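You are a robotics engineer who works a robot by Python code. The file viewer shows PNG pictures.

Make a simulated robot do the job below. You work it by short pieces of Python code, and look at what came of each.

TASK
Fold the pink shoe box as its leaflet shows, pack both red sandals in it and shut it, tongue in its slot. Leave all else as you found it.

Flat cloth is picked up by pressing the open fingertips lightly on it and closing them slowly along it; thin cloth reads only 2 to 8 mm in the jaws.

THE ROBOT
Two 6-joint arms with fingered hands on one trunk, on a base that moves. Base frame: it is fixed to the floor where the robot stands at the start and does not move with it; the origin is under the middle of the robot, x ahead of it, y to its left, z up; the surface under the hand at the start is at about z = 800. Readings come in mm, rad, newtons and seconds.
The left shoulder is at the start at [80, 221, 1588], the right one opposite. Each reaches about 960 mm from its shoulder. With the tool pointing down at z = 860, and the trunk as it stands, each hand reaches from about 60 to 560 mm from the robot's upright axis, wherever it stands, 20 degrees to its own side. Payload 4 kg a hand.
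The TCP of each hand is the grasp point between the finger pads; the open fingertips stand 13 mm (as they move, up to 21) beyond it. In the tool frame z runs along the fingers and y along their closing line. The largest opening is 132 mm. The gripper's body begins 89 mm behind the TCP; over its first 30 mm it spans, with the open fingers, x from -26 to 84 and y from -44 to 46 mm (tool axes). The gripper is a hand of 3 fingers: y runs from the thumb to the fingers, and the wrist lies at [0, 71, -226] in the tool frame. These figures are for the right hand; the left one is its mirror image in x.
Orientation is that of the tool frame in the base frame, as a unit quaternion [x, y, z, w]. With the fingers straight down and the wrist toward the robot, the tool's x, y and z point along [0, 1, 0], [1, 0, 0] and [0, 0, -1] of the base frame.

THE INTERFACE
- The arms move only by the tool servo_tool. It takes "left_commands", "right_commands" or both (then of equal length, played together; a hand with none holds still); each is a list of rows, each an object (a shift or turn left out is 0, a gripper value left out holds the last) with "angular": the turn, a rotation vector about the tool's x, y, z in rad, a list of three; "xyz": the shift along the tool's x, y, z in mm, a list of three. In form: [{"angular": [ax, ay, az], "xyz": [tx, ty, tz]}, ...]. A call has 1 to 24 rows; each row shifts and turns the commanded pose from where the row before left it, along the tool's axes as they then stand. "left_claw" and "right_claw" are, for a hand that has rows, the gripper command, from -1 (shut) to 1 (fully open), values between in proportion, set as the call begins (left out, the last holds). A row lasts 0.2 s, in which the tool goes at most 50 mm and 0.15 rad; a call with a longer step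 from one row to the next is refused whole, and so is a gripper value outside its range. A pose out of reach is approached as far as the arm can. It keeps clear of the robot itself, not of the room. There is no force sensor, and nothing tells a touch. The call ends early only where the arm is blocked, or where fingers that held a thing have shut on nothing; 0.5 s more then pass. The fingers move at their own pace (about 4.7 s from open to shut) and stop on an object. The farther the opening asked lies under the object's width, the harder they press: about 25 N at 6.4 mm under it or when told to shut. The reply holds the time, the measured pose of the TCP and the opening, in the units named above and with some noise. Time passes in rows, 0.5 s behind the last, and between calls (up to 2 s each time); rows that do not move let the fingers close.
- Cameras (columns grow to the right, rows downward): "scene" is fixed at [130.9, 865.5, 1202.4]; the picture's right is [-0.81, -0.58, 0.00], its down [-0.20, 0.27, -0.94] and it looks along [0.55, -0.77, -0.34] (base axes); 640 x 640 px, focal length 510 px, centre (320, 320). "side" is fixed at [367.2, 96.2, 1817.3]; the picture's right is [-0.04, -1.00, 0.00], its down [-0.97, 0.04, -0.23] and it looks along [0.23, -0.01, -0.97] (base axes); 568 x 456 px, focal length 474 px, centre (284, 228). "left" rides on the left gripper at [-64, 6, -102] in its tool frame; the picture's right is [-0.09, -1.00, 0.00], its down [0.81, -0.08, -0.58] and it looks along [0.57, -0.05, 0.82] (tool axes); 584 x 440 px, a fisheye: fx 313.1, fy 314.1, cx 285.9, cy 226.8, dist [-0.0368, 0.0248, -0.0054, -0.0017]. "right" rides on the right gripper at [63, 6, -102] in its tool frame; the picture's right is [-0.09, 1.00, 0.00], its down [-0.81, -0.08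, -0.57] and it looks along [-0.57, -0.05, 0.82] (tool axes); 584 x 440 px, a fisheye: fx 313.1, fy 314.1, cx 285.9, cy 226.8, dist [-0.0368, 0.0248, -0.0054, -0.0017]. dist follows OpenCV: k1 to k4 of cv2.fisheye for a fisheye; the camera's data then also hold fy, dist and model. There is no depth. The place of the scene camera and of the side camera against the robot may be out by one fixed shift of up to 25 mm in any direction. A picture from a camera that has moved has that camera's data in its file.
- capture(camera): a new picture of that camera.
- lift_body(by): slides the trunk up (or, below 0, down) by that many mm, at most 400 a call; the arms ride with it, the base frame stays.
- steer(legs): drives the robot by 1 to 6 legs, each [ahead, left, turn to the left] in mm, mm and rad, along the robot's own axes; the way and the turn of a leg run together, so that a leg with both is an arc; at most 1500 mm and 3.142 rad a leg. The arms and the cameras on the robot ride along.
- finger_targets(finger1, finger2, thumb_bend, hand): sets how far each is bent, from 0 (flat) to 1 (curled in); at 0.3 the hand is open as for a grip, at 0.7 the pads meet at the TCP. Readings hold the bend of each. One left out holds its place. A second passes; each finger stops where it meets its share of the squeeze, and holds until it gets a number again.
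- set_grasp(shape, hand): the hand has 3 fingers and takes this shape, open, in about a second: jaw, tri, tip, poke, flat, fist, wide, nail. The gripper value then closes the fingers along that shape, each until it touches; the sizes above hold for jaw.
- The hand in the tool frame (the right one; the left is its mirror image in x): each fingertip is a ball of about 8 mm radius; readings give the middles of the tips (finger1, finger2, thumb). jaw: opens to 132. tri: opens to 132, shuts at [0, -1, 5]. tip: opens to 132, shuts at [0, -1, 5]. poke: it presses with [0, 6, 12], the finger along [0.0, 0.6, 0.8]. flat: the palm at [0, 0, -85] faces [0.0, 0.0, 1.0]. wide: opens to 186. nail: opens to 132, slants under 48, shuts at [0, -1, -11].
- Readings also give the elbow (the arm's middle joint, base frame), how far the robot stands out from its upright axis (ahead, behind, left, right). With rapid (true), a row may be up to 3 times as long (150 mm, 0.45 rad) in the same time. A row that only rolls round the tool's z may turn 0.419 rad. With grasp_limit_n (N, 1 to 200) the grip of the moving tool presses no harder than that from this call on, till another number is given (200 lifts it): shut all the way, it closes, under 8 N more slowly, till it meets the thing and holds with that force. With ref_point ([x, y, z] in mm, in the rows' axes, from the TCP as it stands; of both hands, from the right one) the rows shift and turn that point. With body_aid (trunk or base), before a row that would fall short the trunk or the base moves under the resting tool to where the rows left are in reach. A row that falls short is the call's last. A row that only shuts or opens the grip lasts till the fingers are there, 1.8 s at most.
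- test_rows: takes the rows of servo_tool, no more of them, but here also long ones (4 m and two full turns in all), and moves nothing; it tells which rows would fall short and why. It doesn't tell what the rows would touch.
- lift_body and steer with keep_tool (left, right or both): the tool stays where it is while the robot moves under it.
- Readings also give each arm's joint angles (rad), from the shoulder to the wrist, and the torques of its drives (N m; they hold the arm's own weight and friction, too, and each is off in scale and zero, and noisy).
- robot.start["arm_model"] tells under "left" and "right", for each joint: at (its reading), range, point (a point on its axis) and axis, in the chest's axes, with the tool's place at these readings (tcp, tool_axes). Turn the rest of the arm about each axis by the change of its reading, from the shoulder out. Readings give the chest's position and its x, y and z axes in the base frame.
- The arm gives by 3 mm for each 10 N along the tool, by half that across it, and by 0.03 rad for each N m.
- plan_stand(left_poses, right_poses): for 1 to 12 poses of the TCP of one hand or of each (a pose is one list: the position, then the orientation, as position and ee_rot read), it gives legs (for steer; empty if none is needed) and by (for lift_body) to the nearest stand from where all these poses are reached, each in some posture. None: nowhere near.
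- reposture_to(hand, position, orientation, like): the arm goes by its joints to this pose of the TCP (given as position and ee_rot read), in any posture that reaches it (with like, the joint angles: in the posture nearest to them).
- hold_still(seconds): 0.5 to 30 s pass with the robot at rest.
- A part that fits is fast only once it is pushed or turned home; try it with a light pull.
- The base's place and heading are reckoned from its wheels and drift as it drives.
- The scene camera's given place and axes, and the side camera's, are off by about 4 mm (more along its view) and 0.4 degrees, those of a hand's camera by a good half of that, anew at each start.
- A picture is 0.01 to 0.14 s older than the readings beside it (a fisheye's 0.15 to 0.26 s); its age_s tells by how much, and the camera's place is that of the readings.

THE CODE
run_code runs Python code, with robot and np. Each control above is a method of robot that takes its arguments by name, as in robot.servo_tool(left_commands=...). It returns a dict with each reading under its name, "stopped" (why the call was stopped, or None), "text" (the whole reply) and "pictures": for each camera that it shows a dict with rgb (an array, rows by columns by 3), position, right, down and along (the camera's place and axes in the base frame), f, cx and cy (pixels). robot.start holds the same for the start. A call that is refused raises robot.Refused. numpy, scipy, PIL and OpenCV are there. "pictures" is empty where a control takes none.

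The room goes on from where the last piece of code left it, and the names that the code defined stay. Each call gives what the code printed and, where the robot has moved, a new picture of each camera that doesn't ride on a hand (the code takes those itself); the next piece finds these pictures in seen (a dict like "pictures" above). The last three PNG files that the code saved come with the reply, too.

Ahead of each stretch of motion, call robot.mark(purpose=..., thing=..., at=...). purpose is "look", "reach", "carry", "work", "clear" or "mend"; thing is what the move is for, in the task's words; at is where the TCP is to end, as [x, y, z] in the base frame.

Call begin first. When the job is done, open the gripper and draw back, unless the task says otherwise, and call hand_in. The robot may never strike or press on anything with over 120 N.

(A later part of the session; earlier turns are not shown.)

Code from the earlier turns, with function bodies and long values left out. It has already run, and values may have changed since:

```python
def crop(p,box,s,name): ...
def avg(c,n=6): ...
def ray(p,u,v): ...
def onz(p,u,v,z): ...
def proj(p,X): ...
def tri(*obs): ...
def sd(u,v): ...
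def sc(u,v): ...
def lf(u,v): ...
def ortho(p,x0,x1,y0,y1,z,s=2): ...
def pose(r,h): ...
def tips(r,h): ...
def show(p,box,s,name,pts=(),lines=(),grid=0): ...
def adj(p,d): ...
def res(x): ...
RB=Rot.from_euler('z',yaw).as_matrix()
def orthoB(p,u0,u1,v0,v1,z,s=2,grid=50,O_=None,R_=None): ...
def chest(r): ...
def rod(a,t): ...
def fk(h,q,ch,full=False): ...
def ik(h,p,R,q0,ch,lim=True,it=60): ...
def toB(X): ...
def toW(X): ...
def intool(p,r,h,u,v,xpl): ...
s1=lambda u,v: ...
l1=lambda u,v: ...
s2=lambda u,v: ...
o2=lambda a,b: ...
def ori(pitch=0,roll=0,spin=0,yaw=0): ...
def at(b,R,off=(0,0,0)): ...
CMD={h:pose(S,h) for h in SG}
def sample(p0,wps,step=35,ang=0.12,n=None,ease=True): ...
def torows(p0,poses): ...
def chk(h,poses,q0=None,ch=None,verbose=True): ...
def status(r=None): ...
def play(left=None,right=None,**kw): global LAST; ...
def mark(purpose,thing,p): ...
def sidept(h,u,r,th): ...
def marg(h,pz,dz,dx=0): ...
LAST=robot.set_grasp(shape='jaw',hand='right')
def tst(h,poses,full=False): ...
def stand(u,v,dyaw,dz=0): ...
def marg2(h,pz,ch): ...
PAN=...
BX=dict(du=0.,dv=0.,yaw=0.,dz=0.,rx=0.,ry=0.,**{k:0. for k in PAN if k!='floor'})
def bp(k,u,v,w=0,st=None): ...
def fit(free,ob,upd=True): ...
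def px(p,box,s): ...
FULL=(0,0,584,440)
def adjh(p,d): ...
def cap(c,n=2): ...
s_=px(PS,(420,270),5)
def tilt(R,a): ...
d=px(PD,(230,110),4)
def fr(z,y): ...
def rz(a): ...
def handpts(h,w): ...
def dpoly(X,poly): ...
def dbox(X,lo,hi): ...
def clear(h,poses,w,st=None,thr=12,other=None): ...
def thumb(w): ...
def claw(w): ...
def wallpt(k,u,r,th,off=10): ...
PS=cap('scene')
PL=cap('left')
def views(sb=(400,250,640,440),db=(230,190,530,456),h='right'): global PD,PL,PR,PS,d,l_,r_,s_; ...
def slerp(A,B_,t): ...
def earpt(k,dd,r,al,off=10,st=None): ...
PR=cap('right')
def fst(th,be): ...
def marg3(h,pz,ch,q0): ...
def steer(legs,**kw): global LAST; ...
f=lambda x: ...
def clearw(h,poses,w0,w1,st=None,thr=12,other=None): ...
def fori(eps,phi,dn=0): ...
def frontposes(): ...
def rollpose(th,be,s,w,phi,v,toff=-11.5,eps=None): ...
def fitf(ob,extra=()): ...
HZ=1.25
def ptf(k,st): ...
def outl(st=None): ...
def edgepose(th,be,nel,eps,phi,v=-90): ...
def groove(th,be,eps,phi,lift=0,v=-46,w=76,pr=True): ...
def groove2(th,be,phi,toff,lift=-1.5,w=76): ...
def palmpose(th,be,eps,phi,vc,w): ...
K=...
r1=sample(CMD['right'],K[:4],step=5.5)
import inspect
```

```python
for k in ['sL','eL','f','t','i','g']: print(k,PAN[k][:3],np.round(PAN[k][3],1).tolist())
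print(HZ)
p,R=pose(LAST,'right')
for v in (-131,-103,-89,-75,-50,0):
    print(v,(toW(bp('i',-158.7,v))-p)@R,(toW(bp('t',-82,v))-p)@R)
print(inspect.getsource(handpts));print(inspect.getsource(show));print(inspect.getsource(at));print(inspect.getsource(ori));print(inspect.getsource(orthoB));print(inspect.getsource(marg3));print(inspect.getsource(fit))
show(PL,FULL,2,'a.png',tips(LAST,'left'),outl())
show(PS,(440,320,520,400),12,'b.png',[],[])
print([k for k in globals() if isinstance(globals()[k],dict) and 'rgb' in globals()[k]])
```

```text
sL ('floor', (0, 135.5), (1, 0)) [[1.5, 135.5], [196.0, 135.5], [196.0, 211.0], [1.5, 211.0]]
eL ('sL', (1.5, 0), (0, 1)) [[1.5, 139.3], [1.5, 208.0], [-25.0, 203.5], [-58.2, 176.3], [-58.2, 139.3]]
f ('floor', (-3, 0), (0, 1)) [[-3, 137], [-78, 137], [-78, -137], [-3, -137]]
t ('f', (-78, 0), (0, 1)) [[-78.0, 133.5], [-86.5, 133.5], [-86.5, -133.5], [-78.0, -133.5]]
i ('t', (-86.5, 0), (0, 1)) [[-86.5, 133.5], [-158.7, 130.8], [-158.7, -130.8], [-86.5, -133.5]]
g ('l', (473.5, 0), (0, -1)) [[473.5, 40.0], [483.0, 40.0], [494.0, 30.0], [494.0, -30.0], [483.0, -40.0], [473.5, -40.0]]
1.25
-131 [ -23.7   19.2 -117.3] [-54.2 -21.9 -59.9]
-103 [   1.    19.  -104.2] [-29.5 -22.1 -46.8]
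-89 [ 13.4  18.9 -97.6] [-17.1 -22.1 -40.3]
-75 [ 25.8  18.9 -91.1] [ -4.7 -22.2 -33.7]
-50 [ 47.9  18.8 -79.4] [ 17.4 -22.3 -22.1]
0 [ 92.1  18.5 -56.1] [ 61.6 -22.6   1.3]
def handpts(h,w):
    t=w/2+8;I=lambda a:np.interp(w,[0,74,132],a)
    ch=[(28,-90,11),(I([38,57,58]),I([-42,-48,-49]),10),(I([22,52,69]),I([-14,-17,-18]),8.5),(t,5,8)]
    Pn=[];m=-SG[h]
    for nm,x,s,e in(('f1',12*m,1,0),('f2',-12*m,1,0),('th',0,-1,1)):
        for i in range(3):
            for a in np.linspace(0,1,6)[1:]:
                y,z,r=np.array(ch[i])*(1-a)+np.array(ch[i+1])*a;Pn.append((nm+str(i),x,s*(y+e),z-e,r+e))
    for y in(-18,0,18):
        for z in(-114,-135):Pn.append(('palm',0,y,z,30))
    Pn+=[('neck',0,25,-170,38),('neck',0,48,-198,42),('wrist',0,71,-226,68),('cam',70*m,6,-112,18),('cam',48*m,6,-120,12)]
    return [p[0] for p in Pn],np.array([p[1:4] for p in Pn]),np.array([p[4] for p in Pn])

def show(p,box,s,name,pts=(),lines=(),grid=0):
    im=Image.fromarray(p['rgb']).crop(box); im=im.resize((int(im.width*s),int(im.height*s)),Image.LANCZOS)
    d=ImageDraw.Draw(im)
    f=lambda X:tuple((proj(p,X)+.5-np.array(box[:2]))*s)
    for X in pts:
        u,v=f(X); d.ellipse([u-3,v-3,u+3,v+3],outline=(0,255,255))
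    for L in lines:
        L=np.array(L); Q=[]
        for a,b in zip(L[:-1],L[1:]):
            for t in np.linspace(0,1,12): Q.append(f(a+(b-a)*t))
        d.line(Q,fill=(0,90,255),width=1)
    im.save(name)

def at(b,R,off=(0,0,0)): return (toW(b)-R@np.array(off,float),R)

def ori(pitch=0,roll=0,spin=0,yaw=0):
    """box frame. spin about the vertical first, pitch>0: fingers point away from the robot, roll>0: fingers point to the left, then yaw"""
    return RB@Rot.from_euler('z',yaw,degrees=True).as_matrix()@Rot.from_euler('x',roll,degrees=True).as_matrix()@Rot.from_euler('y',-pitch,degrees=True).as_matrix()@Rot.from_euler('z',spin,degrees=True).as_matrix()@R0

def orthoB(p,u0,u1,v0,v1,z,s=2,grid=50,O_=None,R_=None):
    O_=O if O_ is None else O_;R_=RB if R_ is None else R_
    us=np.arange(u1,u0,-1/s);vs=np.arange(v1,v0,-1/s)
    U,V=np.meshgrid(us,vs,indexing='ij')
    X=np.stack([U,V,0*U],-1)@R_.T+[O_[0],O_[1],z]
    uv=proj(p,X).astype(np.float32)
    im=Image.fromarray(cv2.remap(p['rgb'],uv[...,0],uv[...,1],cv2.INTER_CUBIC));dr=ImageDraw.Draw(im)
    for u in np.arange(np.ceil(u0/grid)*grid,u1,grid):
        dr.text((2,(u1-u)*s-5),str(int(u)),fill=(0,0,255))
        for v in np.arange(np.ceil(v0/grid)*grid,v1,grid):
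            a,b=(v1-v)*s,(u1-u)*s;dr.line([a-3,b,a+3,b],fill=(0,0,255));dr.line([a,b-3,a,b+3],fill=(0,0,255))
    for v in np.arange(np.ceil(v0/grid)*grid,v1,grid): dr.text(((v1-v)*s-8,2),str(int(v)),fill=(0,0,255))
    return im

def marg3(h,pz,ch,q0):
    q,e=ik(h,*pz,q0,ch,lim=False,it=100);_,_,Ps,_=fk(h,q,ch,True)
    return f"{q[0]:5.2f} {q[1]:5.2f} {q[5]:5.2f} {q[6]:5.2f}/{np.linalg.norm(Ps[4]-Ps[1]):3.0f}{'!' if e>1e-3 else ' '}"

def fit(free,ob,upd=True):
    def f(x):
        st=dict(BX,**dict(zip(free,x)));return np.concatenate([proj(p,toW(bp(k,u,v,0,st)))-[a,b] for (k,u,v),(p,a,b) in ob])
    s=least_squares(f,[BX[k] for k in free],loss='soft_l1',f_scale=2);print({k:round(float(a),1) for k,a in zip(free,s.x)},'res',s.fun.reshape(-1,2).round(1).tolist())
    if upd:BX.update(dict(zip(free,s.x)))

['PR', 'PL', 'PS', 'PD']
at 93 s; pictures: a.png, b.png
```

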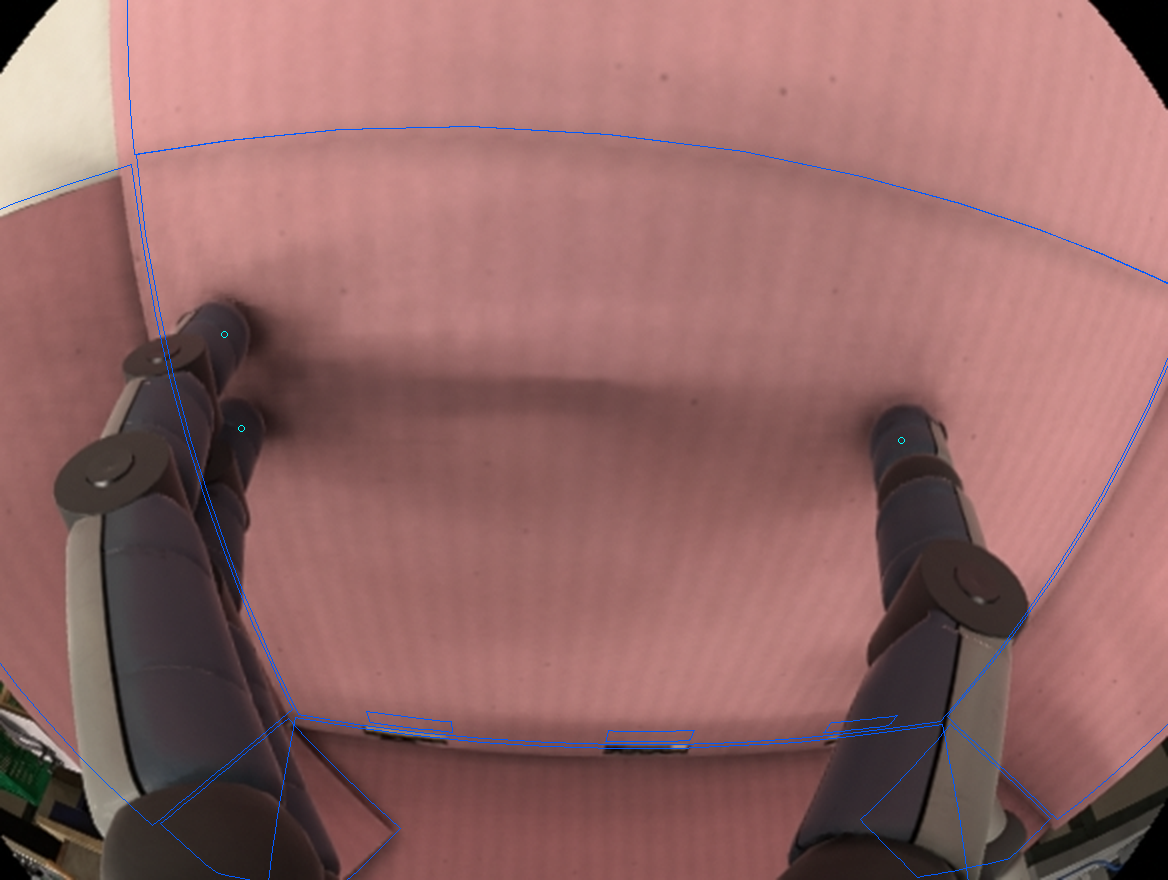

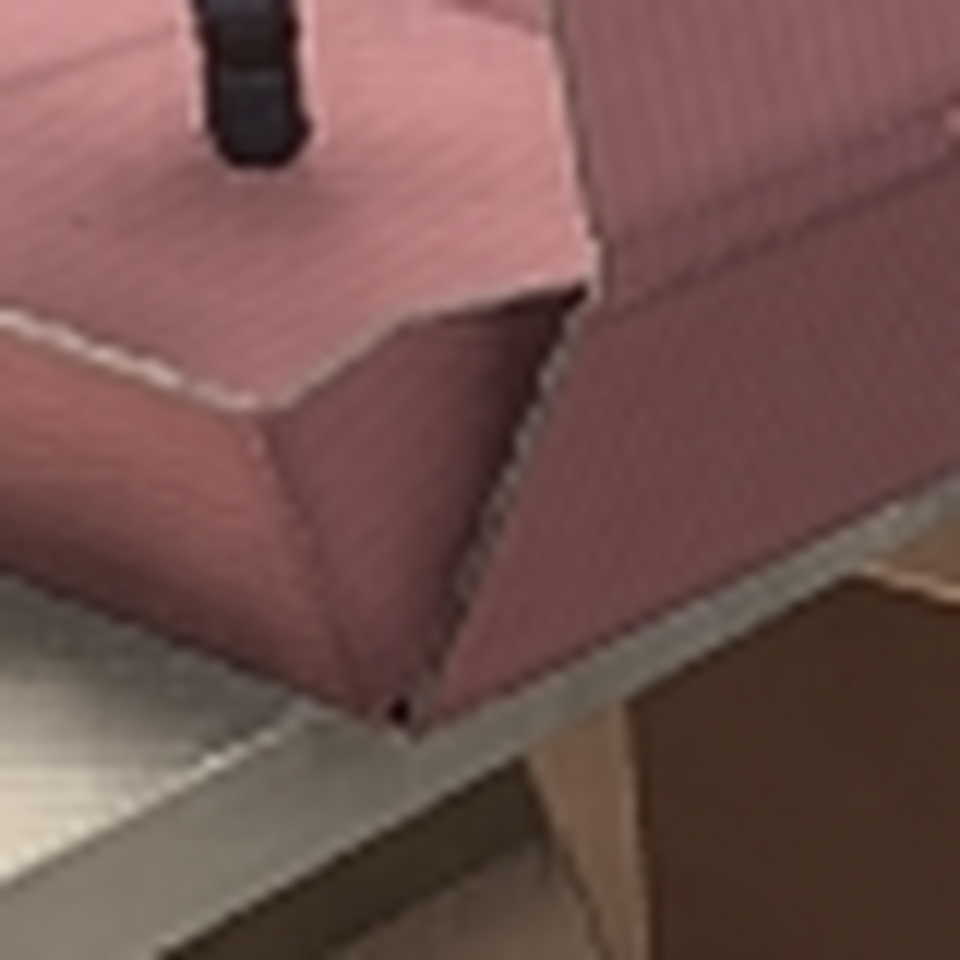

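```python
p,R=CMD['right'];pz=(p+np.array([0,0,-25.]),R)
ps=sample(CMD['right'],[pz],step=6)
print(tst('right',ps));clear('right',[pz],132,fst(52,85),thr=15,other=([CMD['left']],132))
mark('work','inner flap of the pink shoe box',pz)
play(right=ps);status();views()
```

```text
every row is in reach
right {'f': (-3.2, 0, 'th0'), 't': (-6.9, 0, 'th0'), 'i': (-22.0, 0, 'palm'), 'other': (49.8, 0, 'f12')}
t 94.5 stopped None chest [-58.2, 42.5, 1526.5]
left B [103.9   4.2  11.1] err [1.1 2.5 4.1] rot [-0.1 -0.3 -0. ] w 132.2 [0.3, 0.3, 0.3]
   tipsB [[119.3, 77.0, 5.8], [96.1, 78.3, 6.1], [99.6, -71.1, 6.9]] tool [[-11.5, 73.5, 5.6], [11.7, 73.6, 5.1], [0.3, -75.4, 4.0]]
   q [-0.26, 0.464, 0.0, 0.705, 0.763, -1.134, 1.447] tau [-1.01, 9.0, -0.33, 0.52, 0.08, -0.49, 0.06]
right B [-41.6 -86.9  27.1] err [-1.9  0.4  2.3] rot [-0.3  0.6 -0.9] w 132.0 [0.3, 0.3, 0.3]
   tipsB [[31.4, -78.4, 42.9], [32.8, -98.3, 31.1], [-115.9, -81.6, 8.9]] tool [[11.3, 74.2, 4.8], [-11.8, 74.3, 5.9], [-0.2, -76.6, 3.5]]
   q [-0.122, -0.003, 0.0, 1.349, 0.48, -1.81, -0.047] tau [-1.11, 11.51, -0.57, 4.7, 0.08, 0.94, -0.38]
at 95 s; pictures: scene, side, a.png, b.png, c.png
```

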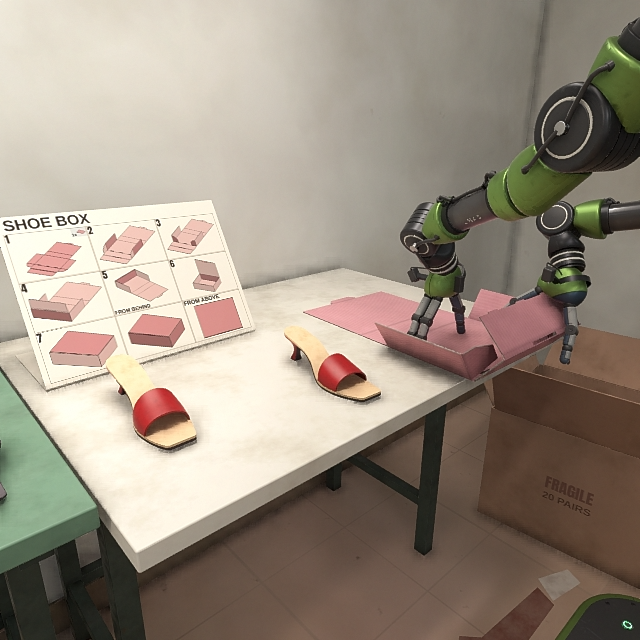

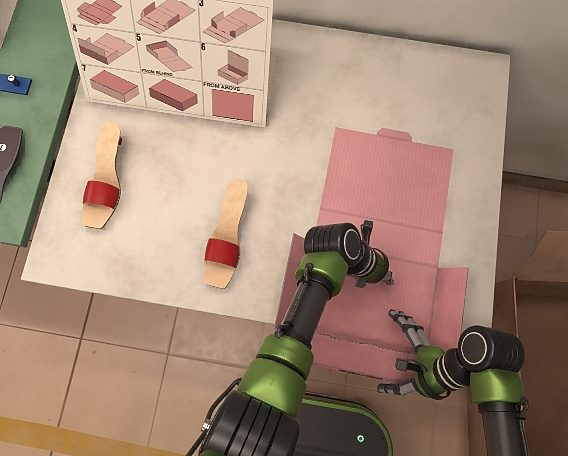

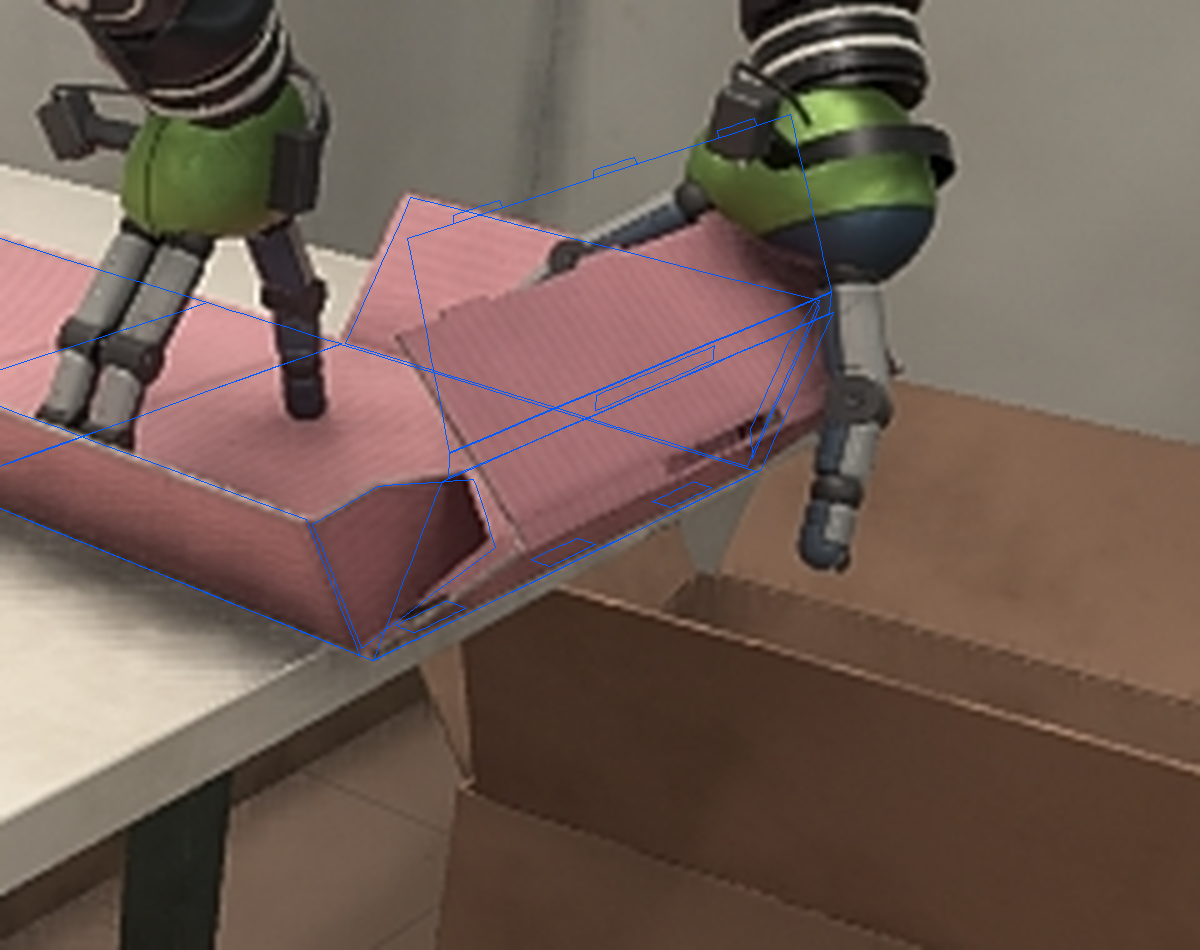

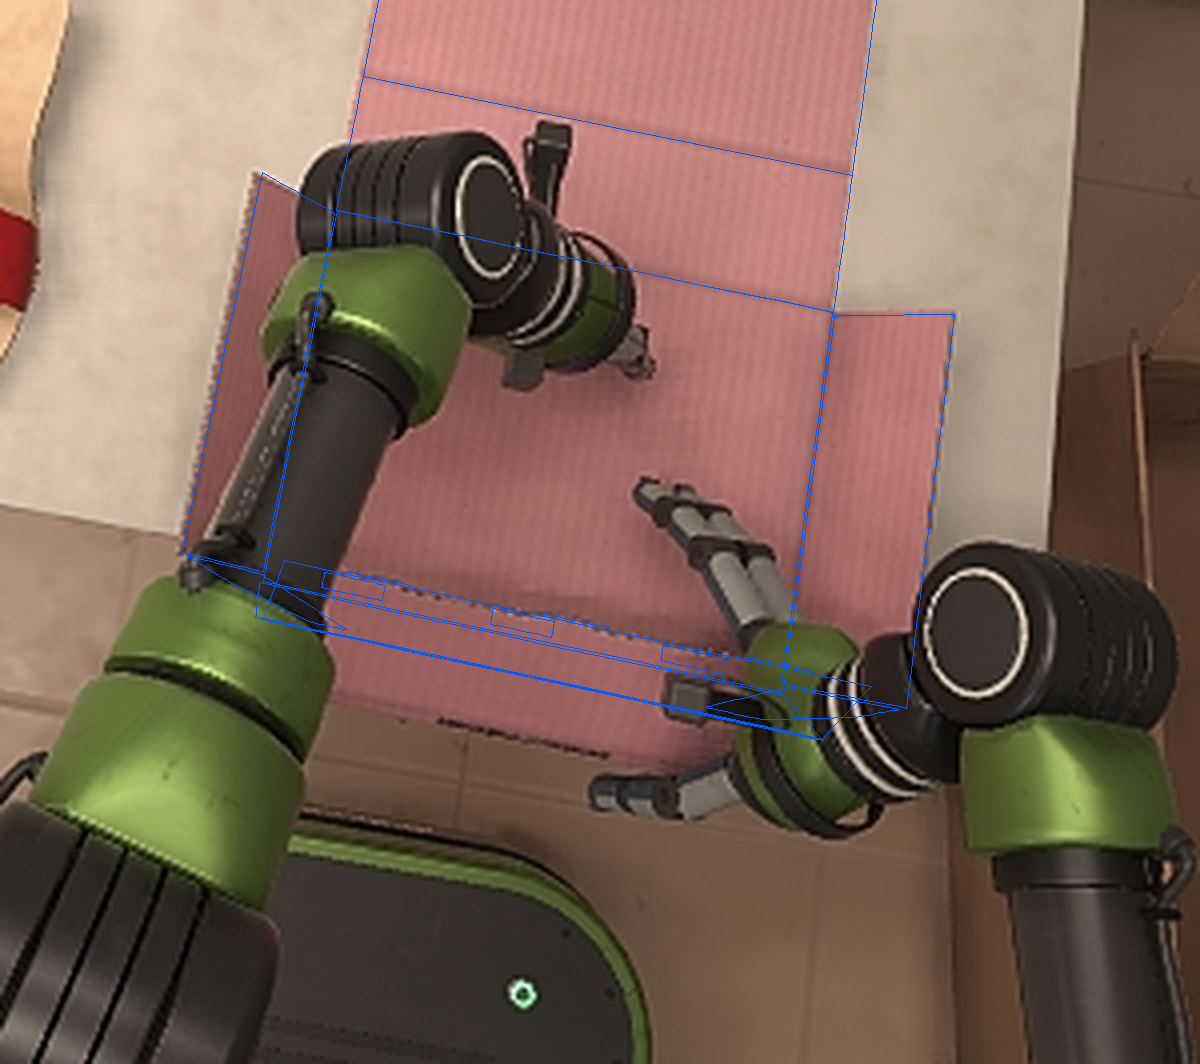

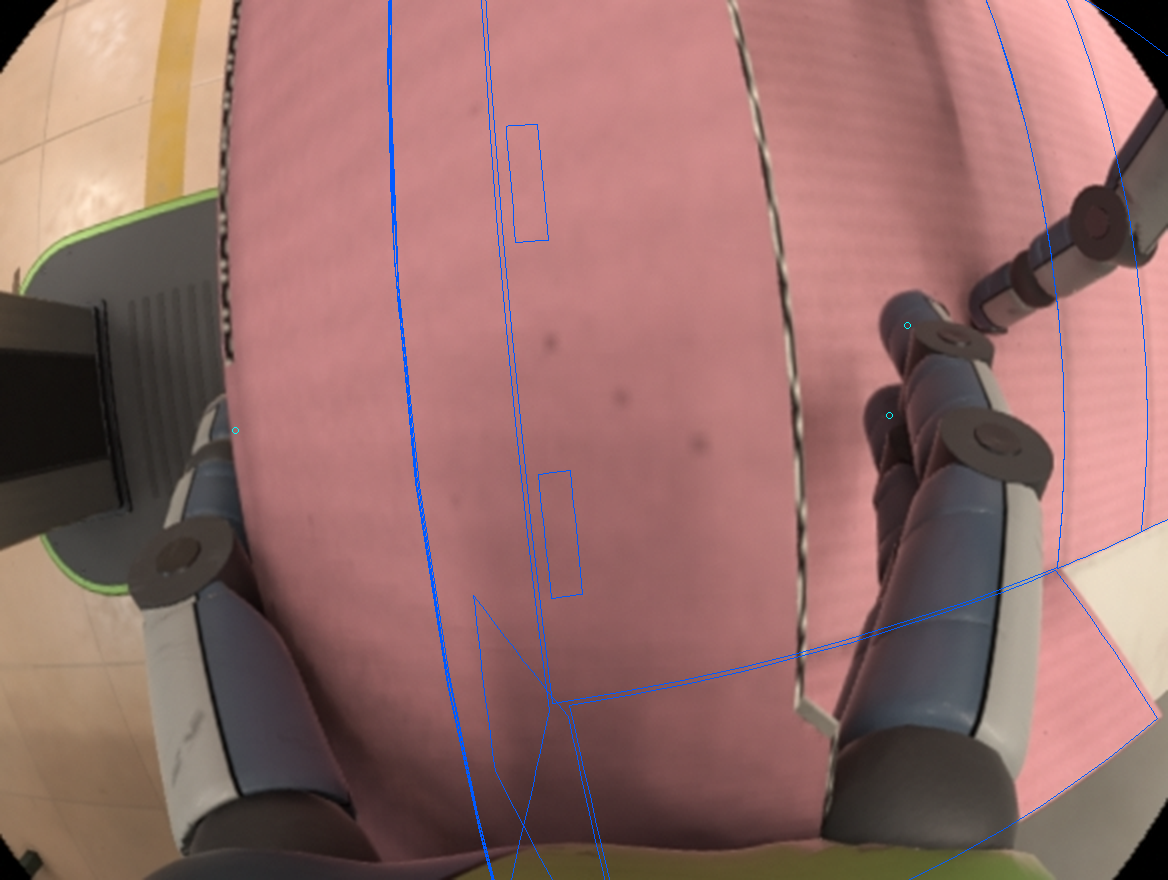

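```python
BX.update(f=48,t=42,i=42)
ob=[(('i',-158.7,130.8),s_(397,337)),(('i',-86.5,133.5),s_(527,549)),(('t',-82,41.5),s_(668,466)),(('t',-82,-41.5),s_(778,413)),(('t',-82,41.5),d(438,719)),(('t',-82,-41.5),d(608,756))]
fit(['f','t','i'],ob);fitf(ob)
p,R=pose(LAST,'right')
for v in (-131,-103,-89,-75,-50,0):
    print(v,(toW(bp('i',-158.7,v))-p)@R,(toW(bp('t',-82,v))-p)@R)
show(PS,(460,290,580,400),9,'a.png',[],outl());show(PS,(460,290,580,400),9,'b.png',[],[]);show(PR,FULL,2,'c.png',[],outl())
```

```text
{'f': 49.1, 't': 81.4, 'i': 5.7} res [[0.3, 0.4], [-2.4, -4.5], [-0.3, 1.1], [0.9, 0.7], [-0.0, 0.3], [0.2, 0.4]]
[50.2 89.6] [[0.6, 0.7], [-0.2, -5.5], [0.6, 0.7], [1.8, 0.4], [-0.1, 1.1], [0.2, 1.2]]
fingers in flap coords [[-168.5  -44.8  100.4]
 [-162.6  -64.6  110.9]]
-131 [ -25.3   18.4 -109.9] [-45.2 -46.7 -75.2]
-103 [ -0.7  18.  -96.5] [-20.6 -47.1 -61.9]
-89 [ 11.6  17.8 -89.8] [ -8.3 -47.3 -55.2]
-75 [ 23.9  17.6 -83.1] [  4.  -47.5 -48.5]
-50 [ 45.8  17.2 -71.2] [ 26.  -47.9 -36.6]
0 [ 89.8  16.6 -47.3] [ 69.9 -48.5 -12.7]
at 95 s; pictures: a.png, b.png, c.png
```

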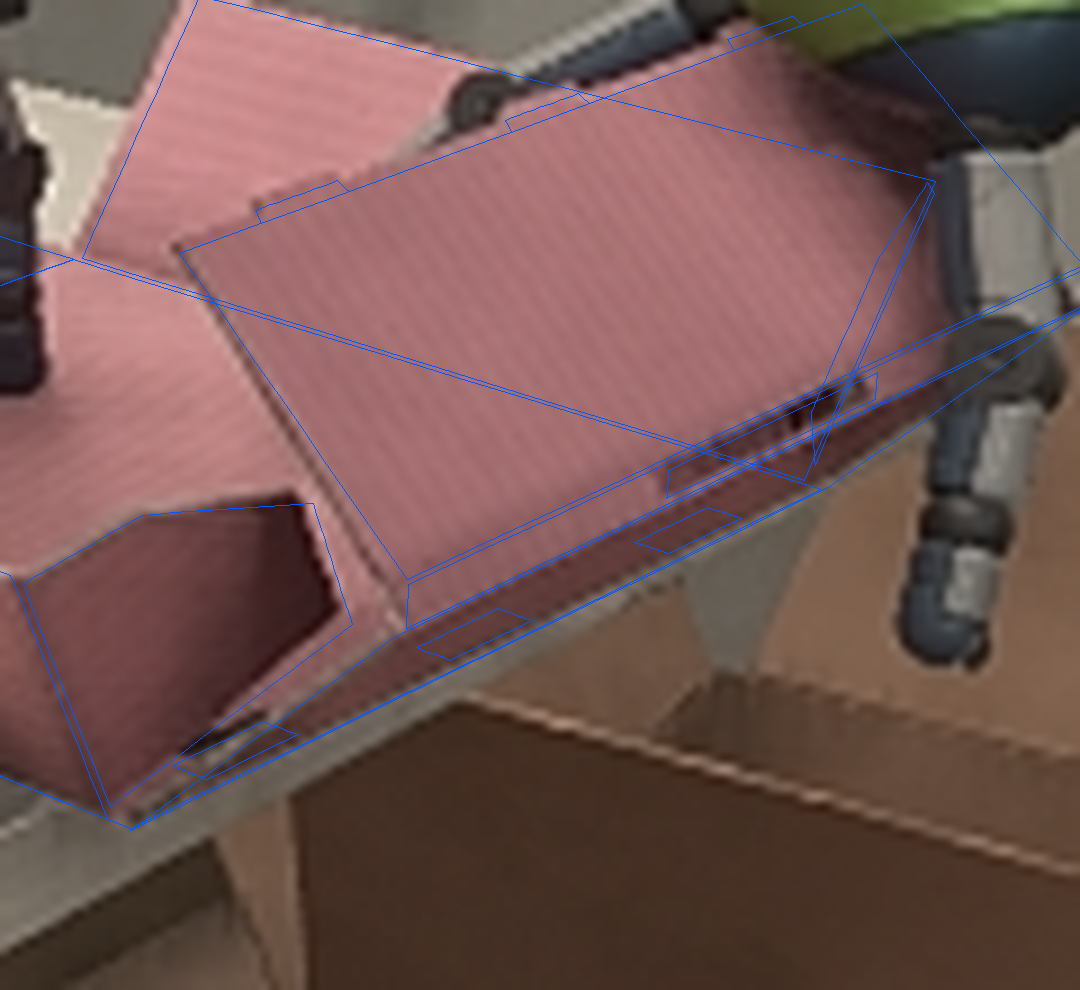

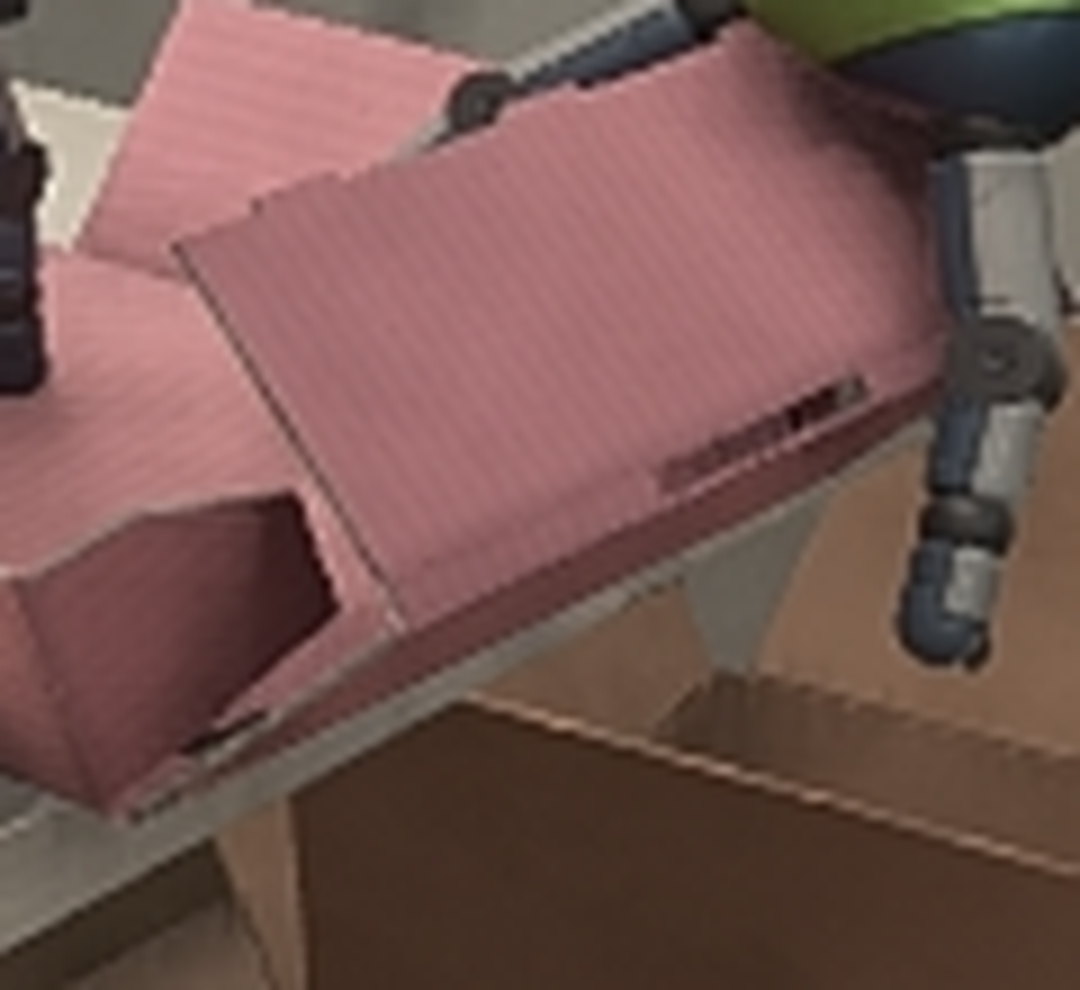

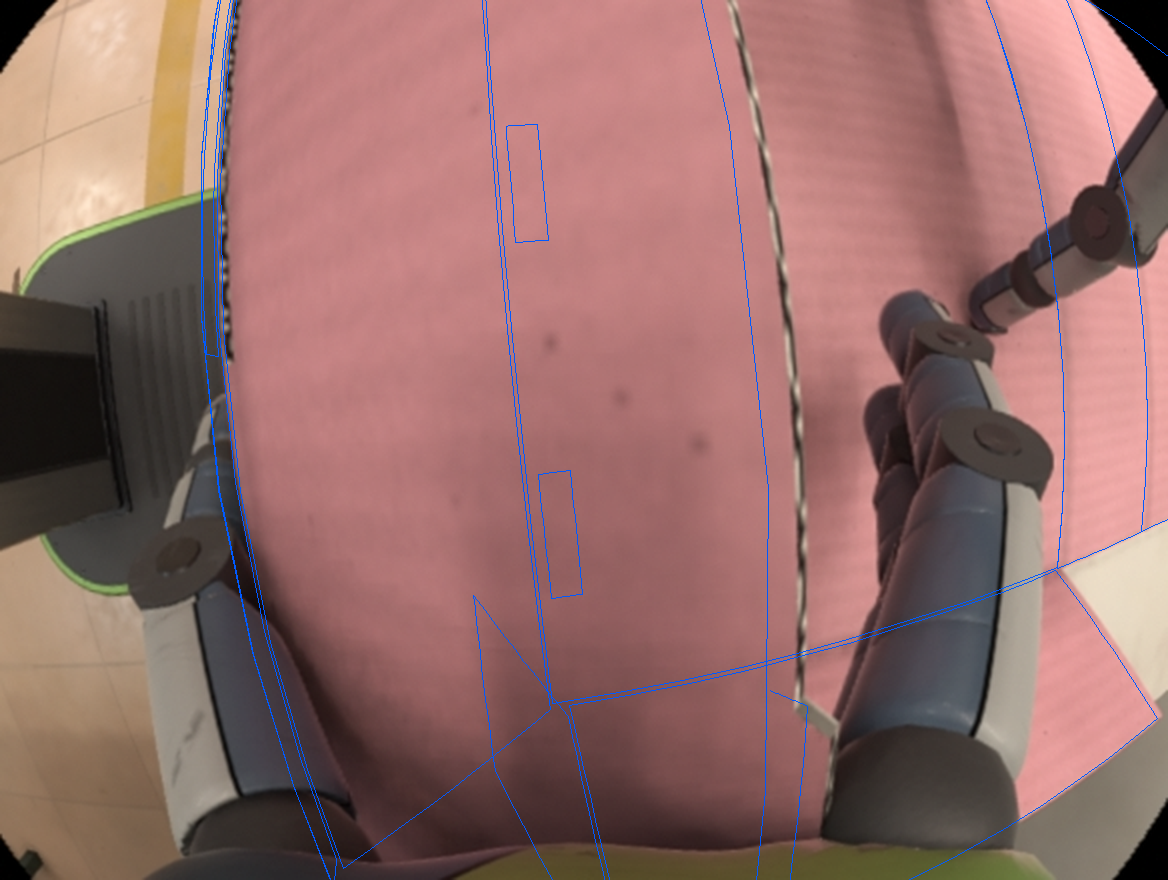

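```python
BX.update(f=49,t=78,i=10,sL=55,eL=71)
ob=[(('i',-158.7,130.8),s_(397,337)),(('f',-78,137),s_(527,551)),(('t',-82,41.5),s_(668,466)),(('t',-82,-41.5),s_(778,413)),(('t',-82,41.5),d(438,719)),(('t',-82,-41.5),d(608,756))]
fit(['f','t'],ob)
def fst(th,be):
    i=max(min(10,be*.12),be-135);return dict(BX,f=th,t=be-i,i=i)
def rigid(pz,k,st0,st1):
    R0_,t0=ptf(k,st0);R1,t1=ptf(k,st1);D=R1@R0_.T
    return (toW(D@(toB(pz[0])-t0)+t1),RB@D@RB.T@pz[1])
for f,g in [(49,137),(35,137),(25,137),(25,130),(15,130),(10,125),(0,120),(0,115),(-10,110),(-10,115)]:
    st=fst(f,g-f);pz=rigid(CMD['right'],'i',BX,st)
    print((f,g-f),toB(pz[0]),marg3('right',pz,chest(LAST),LAST['right_joint angles']),end=' ');clear('right',[pz],132,st,thr=15,other=([CMD['left']],132))
```

```text
{'f': 50.0, 't': 76.6} res [[-0.1, -0.2], [-1.6, 0.7], [-0.6, 0.4], [0.6, 0.2], [0.1, -0.0], [0.3, 0.1]]
(49, 88) [-41.  -87.3  23.6] -0.11  0.02 -1.80 -0.08/615  right {'f': (-3.3, 0, 'th0'), 't': (-4.8, 0, 'th0'), 'i': (-18.7, 0, 'palm'), 'other': (50.9, 0, 'f12')}
(35, 102) [-53.2 -86.9  10. ] -0.12 -0.00 -1.77 -0.10/619  right {'table': (6.9, 0, 'f22'), 'floor': (7.8, 0, 'f22'), 'eR': (13.4, 0, 'palm'), 'f': (-3.0, 0, 'th0'), 't': (-4.8, 0, 'th0'), 'i': (-18.7, 0, 'palm'), 'other': (62.6, 0, 'f12')}
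(25, 112) [-59.8 -86.6  -1.3] -0.12 -0.01 -1.73 -0.11/625  right {'table': (-4.4, 0, 'f22'), 'floor': (-3.6, 0, 'f22'), 'eR': (4.2, 0, 'palm'), 'f': (-2.8, 0, 'th0'), 't': (-4.8, 0, 'th0'), 'i': (-18.7, 0, 'palm'), 'other': (69.1, 0, 'f12')}
(25, 105) [-56.2 -86.8   5.8] -0.13 -0.08 -1.65 -0.13/605  right {'table': (11.8, 0, 'f22'), 'floor': (12.6, 0, 'f22'), 'eR': (11.2, 0, 'palm'), 'f': (-2.9, 0, 'th0'), 't': (-4.8, 0, 'th0'), 'i': (-18.7, 0, 'palm'), 'other': (68.1, 0, 'f12')}
(15, 115) [-60.7 -86.6  -6.5] -0.13 -0.08 -1.61 -0.15/613  right {'table': (-0.5, 0, 'f22'), 'floor': (0.3, 0, 'f22'), 'eR': (0.9, 0, 'palm'), 'f': (-2.7, 0, 'th0'), 't': (-4.8, 0, 'th0'), 'i': (-18.7, 0, 'palm'), 'other': (72.5, 0, 'f12')}
(10, 115) [-60.1 -86.6  -7.5] -0.14 -0.12 -1.52 -0.17/606  right {'table': (4.8, 0, 'f22'), 'floor': (5.6, 0, 'f22'), 'eR': (-2.5, 0, 'f20'), 'f': (-2.7, 0, 'th0'), 't': (-4.8, 0, 'th0'), 'i': (-18.7, 0, 'palm'), 'other': (74.0, 0, 'f22')}
(0, 120) [-59.7 -86.6 -15.1] -0.15 -0.15 -1.41 -0.21/605  right {'table': (3.4, 0, 'f22'), 'floor': (4.3, 0, 'f22'), 'eR': (-9.6, 0, 'f20'), 'f': (-2.6, 0, 'th0'), 't': (-4.8, 0, 'th0'), 'i': (-18.7, 0, 'palm'), 'other': (75.5, 0, 'f22')}
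(0, 115) [-58.7 -86.7  -9.5] -0.16 -0.20 -1.33 -0.23/596  right {'eR': (-7.3, 0, 'f20'), 'f': (-2.7, 0, 'th0'), 't': (-4.8, 0, 'th0'), 'i': (-18.7, 0, 'palm'), 'other': (77.6, 0, 'f22')}
(-10, 120) [-57.  -86.7 -16.8] -0.18 -0.22 -1.20 -0.27/600  right {'table': (13.4, 0, 'f22'), 'floor': (14.3, 0, 'f22'), 'eR': (-10.0, 0, 'f20'), 'f': (-2.6, 0, 'th0'), 't': (-4.8, 0, 'th0'), 'i': (-18.7, 0, 'palm'), 'other': (78.8, 0, 'f22')}
(-10, 125) [-57.5 -86.7 -22.5] -0.16 -0.18 -1.29 -0.25/608  right {'table': (2.0, 0, 'f22'), 'floor': (2.9, 0, 'f22'), 'eR': (-8.2, 0, 'f20'), 'f': (-2.5, 0, 'th0'), 't': (-4.8, 0, 'th0'), 'i': (-18.7, 0, 'palm'), 'other': (75.9, 0, 'f22')}
at 95 s; pictures: none, as the robot has not moved
```

```python
G0=(CMD['right'],dict(BX))
wps=[rigid(G0[0],'i',G0[1],fst(f,g-f)) for f,g in [(38,134),(25,130),(12,126.5)]]
ps=sample(CMD['right'],wps,step=7,ang=.05)
print(len(ps),tst('right',ps))
mark('work','inner flap of the pink shoe box',wps[-1])
play(right=ps);status();BX.update(fst(12,114.5));views()
```

```text
7 every row is in reach
t 96.7 stopped None chest [-58.0, 42.4, 1526.6]
left B [104.1   4.3  11. ] err [1.3 2.7 4. ] rot [-0.1 -0.3 -0. ] w 131.5 [0.3, 0.3, 0.29]
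   tipsB [[119.5, 77.1, 5.7], [96.3, 78.4, 6.0], [99.8, -71.0, 6.8]] tool [[-11.5, 73.5, 5.6], [11.7, 73.6, 5.1], [0.3, -75.4, 4.0]]
   q [-0.258, 0.464, 0.0, 0.703, 0.764, -1.134, 1.445] tau [-1.16, 9.05, -0.11, 1.23, 0.14, -0.34, 0.0]
right B [-62.  -84.7  -6.6] err [-1.9  1.9 -0. ] rot [ 0.   0.3 -0.9] w 131.7 [0.29, 0.3, 0.3]
   tipsB [[7.1, -74.9, 21.5], [9.7, -96.6, 12.0], [-130.0, -79.2, -37.6]] tool [[12.1, 74.0, 6.0], [-11.7, 74.0, 4.5], [0.0, -74.8, 3.9]]
   q [-0.154, -0.126, 0.0, 1.374, 0.45, -1.545, -0.138] tau [-1.32, 11.16, -0.52, 6.48, 0.83, 0.99, -0.3]
at 97 s; pictures: scene, side, a.png, b.png, c.png
```

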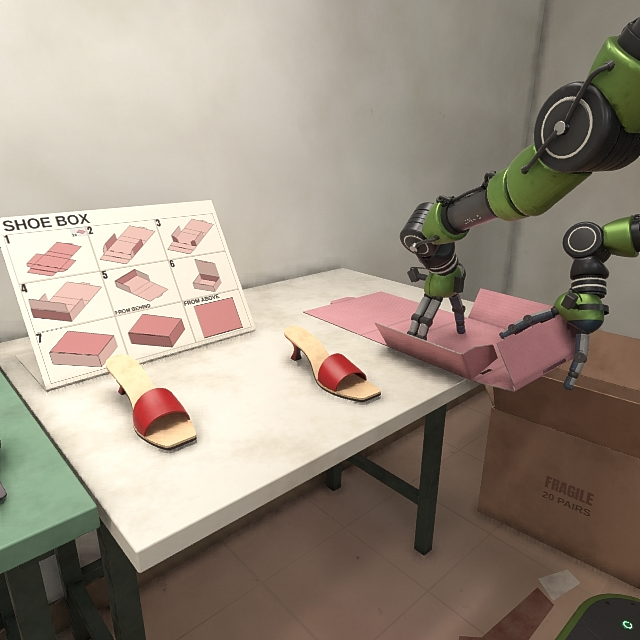

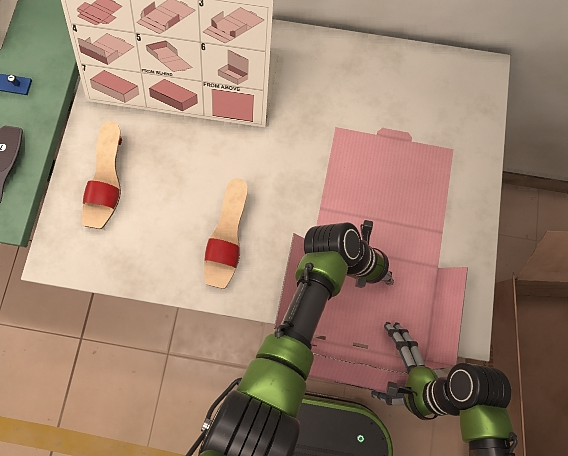

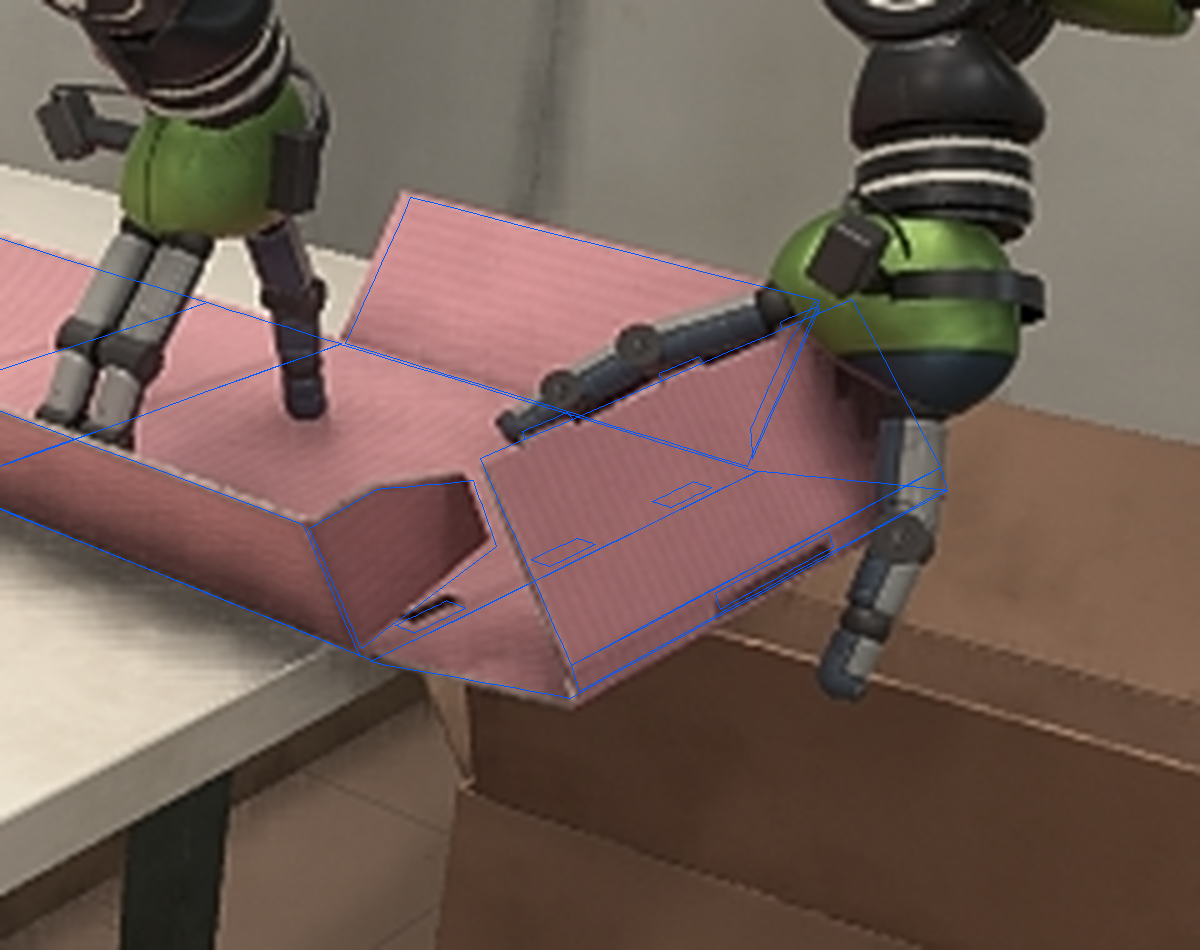

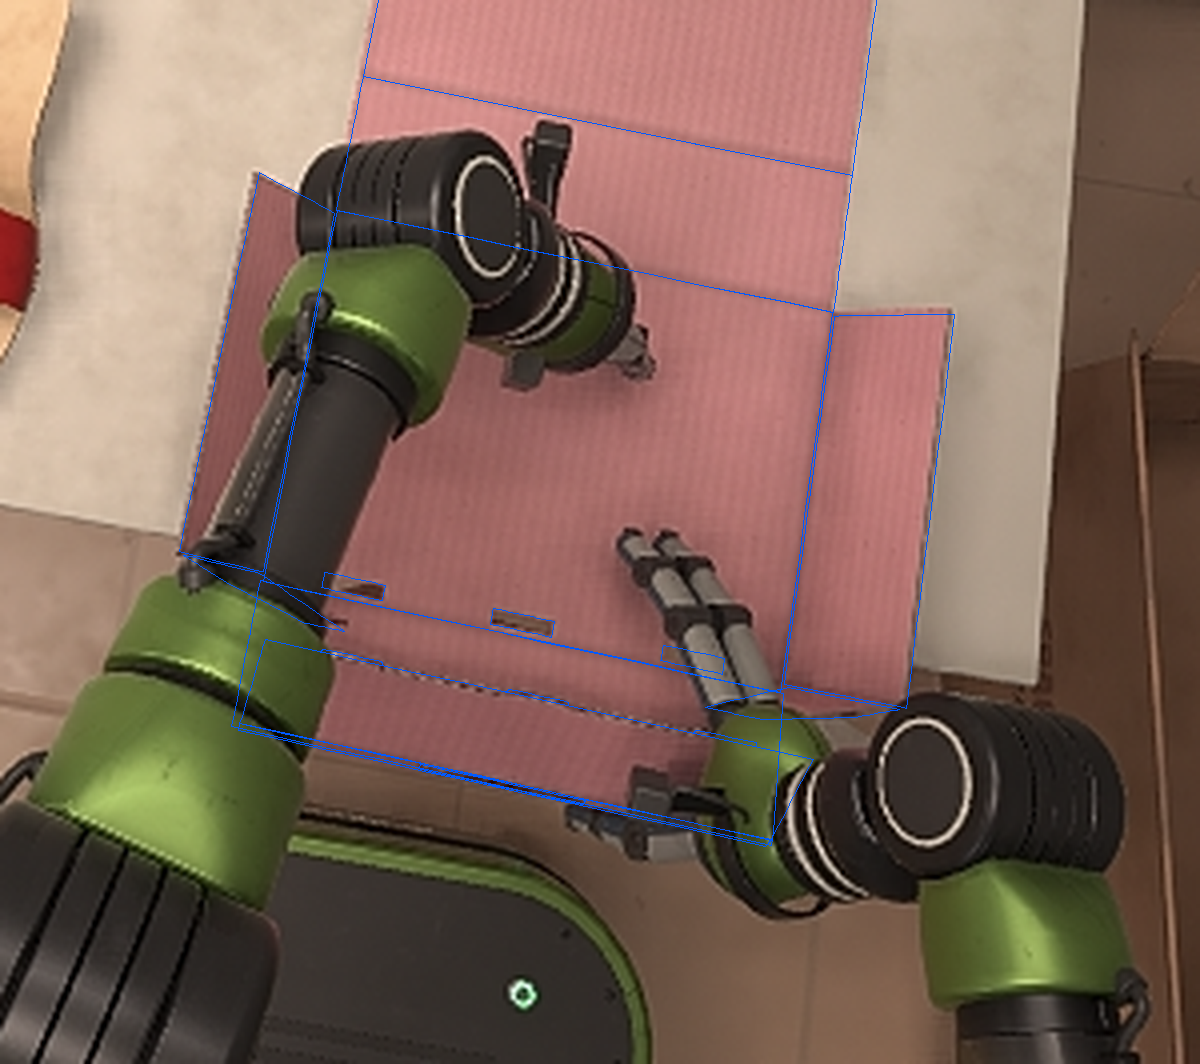

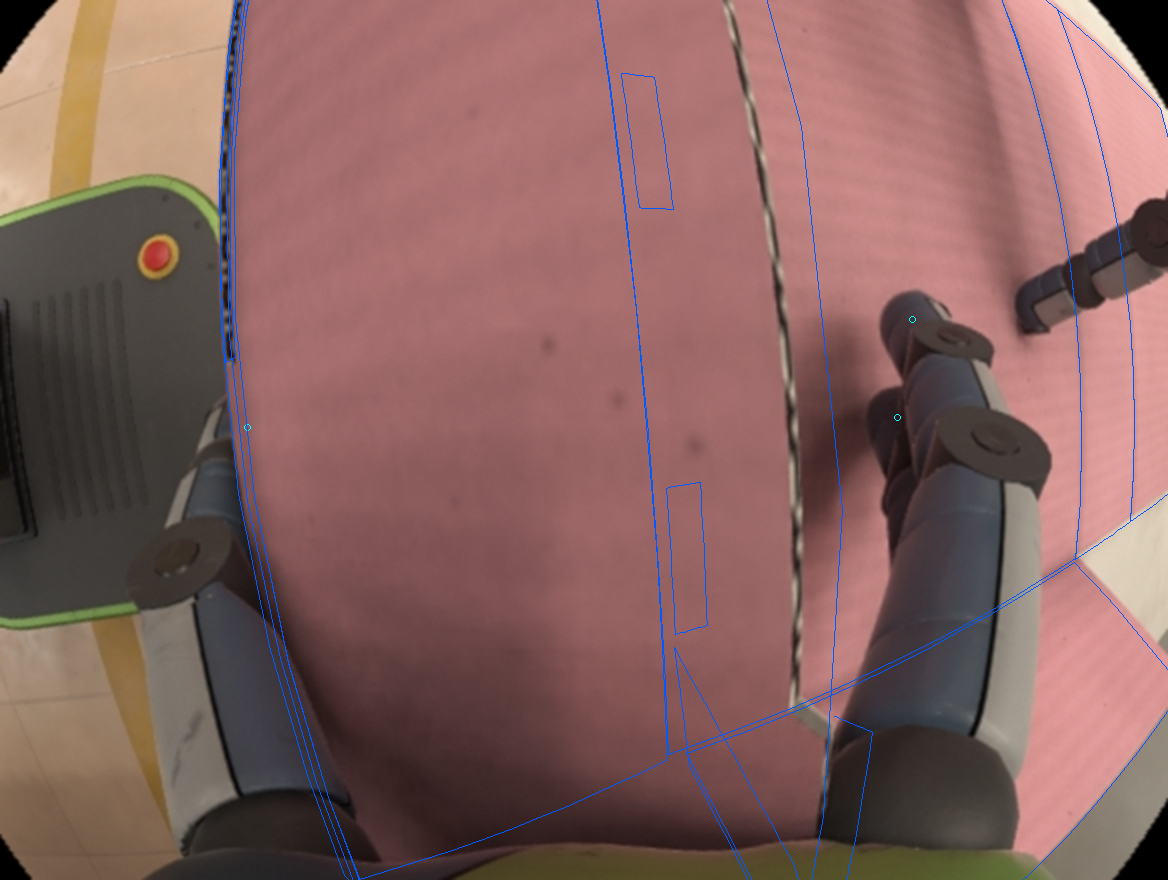

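```python
F2=(-12,74,5)
w1=rigid(G0[0],'i',G0[1],fst(38,78))
A=at((-45,-92,163),fori(52,20),F2)
ps=sample(CMD['right'],[w1,A],step=22,ang=.1)
print(len(ps),tst('right',ps),toB(w1[0]),toB(A[0]),marg3('right',A,chest(LAST),LAST['right_joint angles']))
for f,b in[(15,50),(35,50),(60,50),(45,70)]:clear('right',[A],132,fst(f,b),thr=15,other=([CMD['left']],132))
for th,be,e in[(40,55,52),(55,55,52),(70,60,50),(80,75,48),(85,90,45),(82,110,40),(78,125,35)]:
    pz=rollpose(th,be,58,132,20,-60,eps=e);print('   ',toB(pz[0]),marg3('right',pz,chest(LAST),LAST['right_joint angles']),end=' ');clear('right',[pz],132,fst(th,be),thr=12,other=([CMD['left']],132))
```

```text
8 every row is in reach [-42.8 -87.2  35.6] [-97.1 -80.5 110.1] -0.50 -0.52 -1.15  0.25/464 
right {'i': (-6.5, 0, 'th2')}
right {}
right {}
right {}
(40, 55, 58, 132) eps 52 thumb [-125.6  -49.1 -100.1]
    [-163.9  -76.8   62.2] -0.79 -0.61 -0.93  0.54/493  right {'i': (0.7, 0, 'f22')}
(55, 55, 58, 132) eps 52 thumb [-87.  -49.1 -95. ]
    [-131.9  -78.    74.6] -0.63 -0.57 -1.00  0.37/488  right {'i': (0.7, 0, 'f22')}
(70, 60, 58, 132) eps 50 thumb [-51.3 -49.1 -78.7]
    [-94.4 -79.4  77.6] -0.48 -0.48 -1.12  0.22/494  right {'i': (0.7, 0, 'f22')}
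(80, 75, 58, 132) eps 48 thumb [-19.1 -49.1 -58.3]
    [-62.1 -80.6  63.4] -0.39 -0.39 -1.17  0.13/517  right {'i': (0.8, 0, 'f22')}
(85, 90, 58, 132) eps 45 thumb [  1.7 -49.1 -49.8]
    [-48.2 -81.1  46.2] -0.35 -0.32 -1.21  0.09/538  right {'i': (0.8, 0, 'f22'), 'other': (74.8, 0, 'f12')}
(82, 110, 58, 132) eps 40 thumb [  7.9 -49.1 -61.2]
    [-53.4 -80.9  31.3] -0.33 -0.28 -1.28  0.08/549  right {'i': (0.8, 0, 'f22'), 'other': (79.4, 0, 'f12')}
(78, 125, 58, 132) eps 35 thumb [  3.6 -49.1 -76.5]
    [-63.5 -80.5  23.1] -0.32 -0.26 -1.36  0.08/554  right {'t': (11.1, 0, 'f20'), 'i': (0.8, 0, 'f22')}
at 97 s; pictures: scene, side
```

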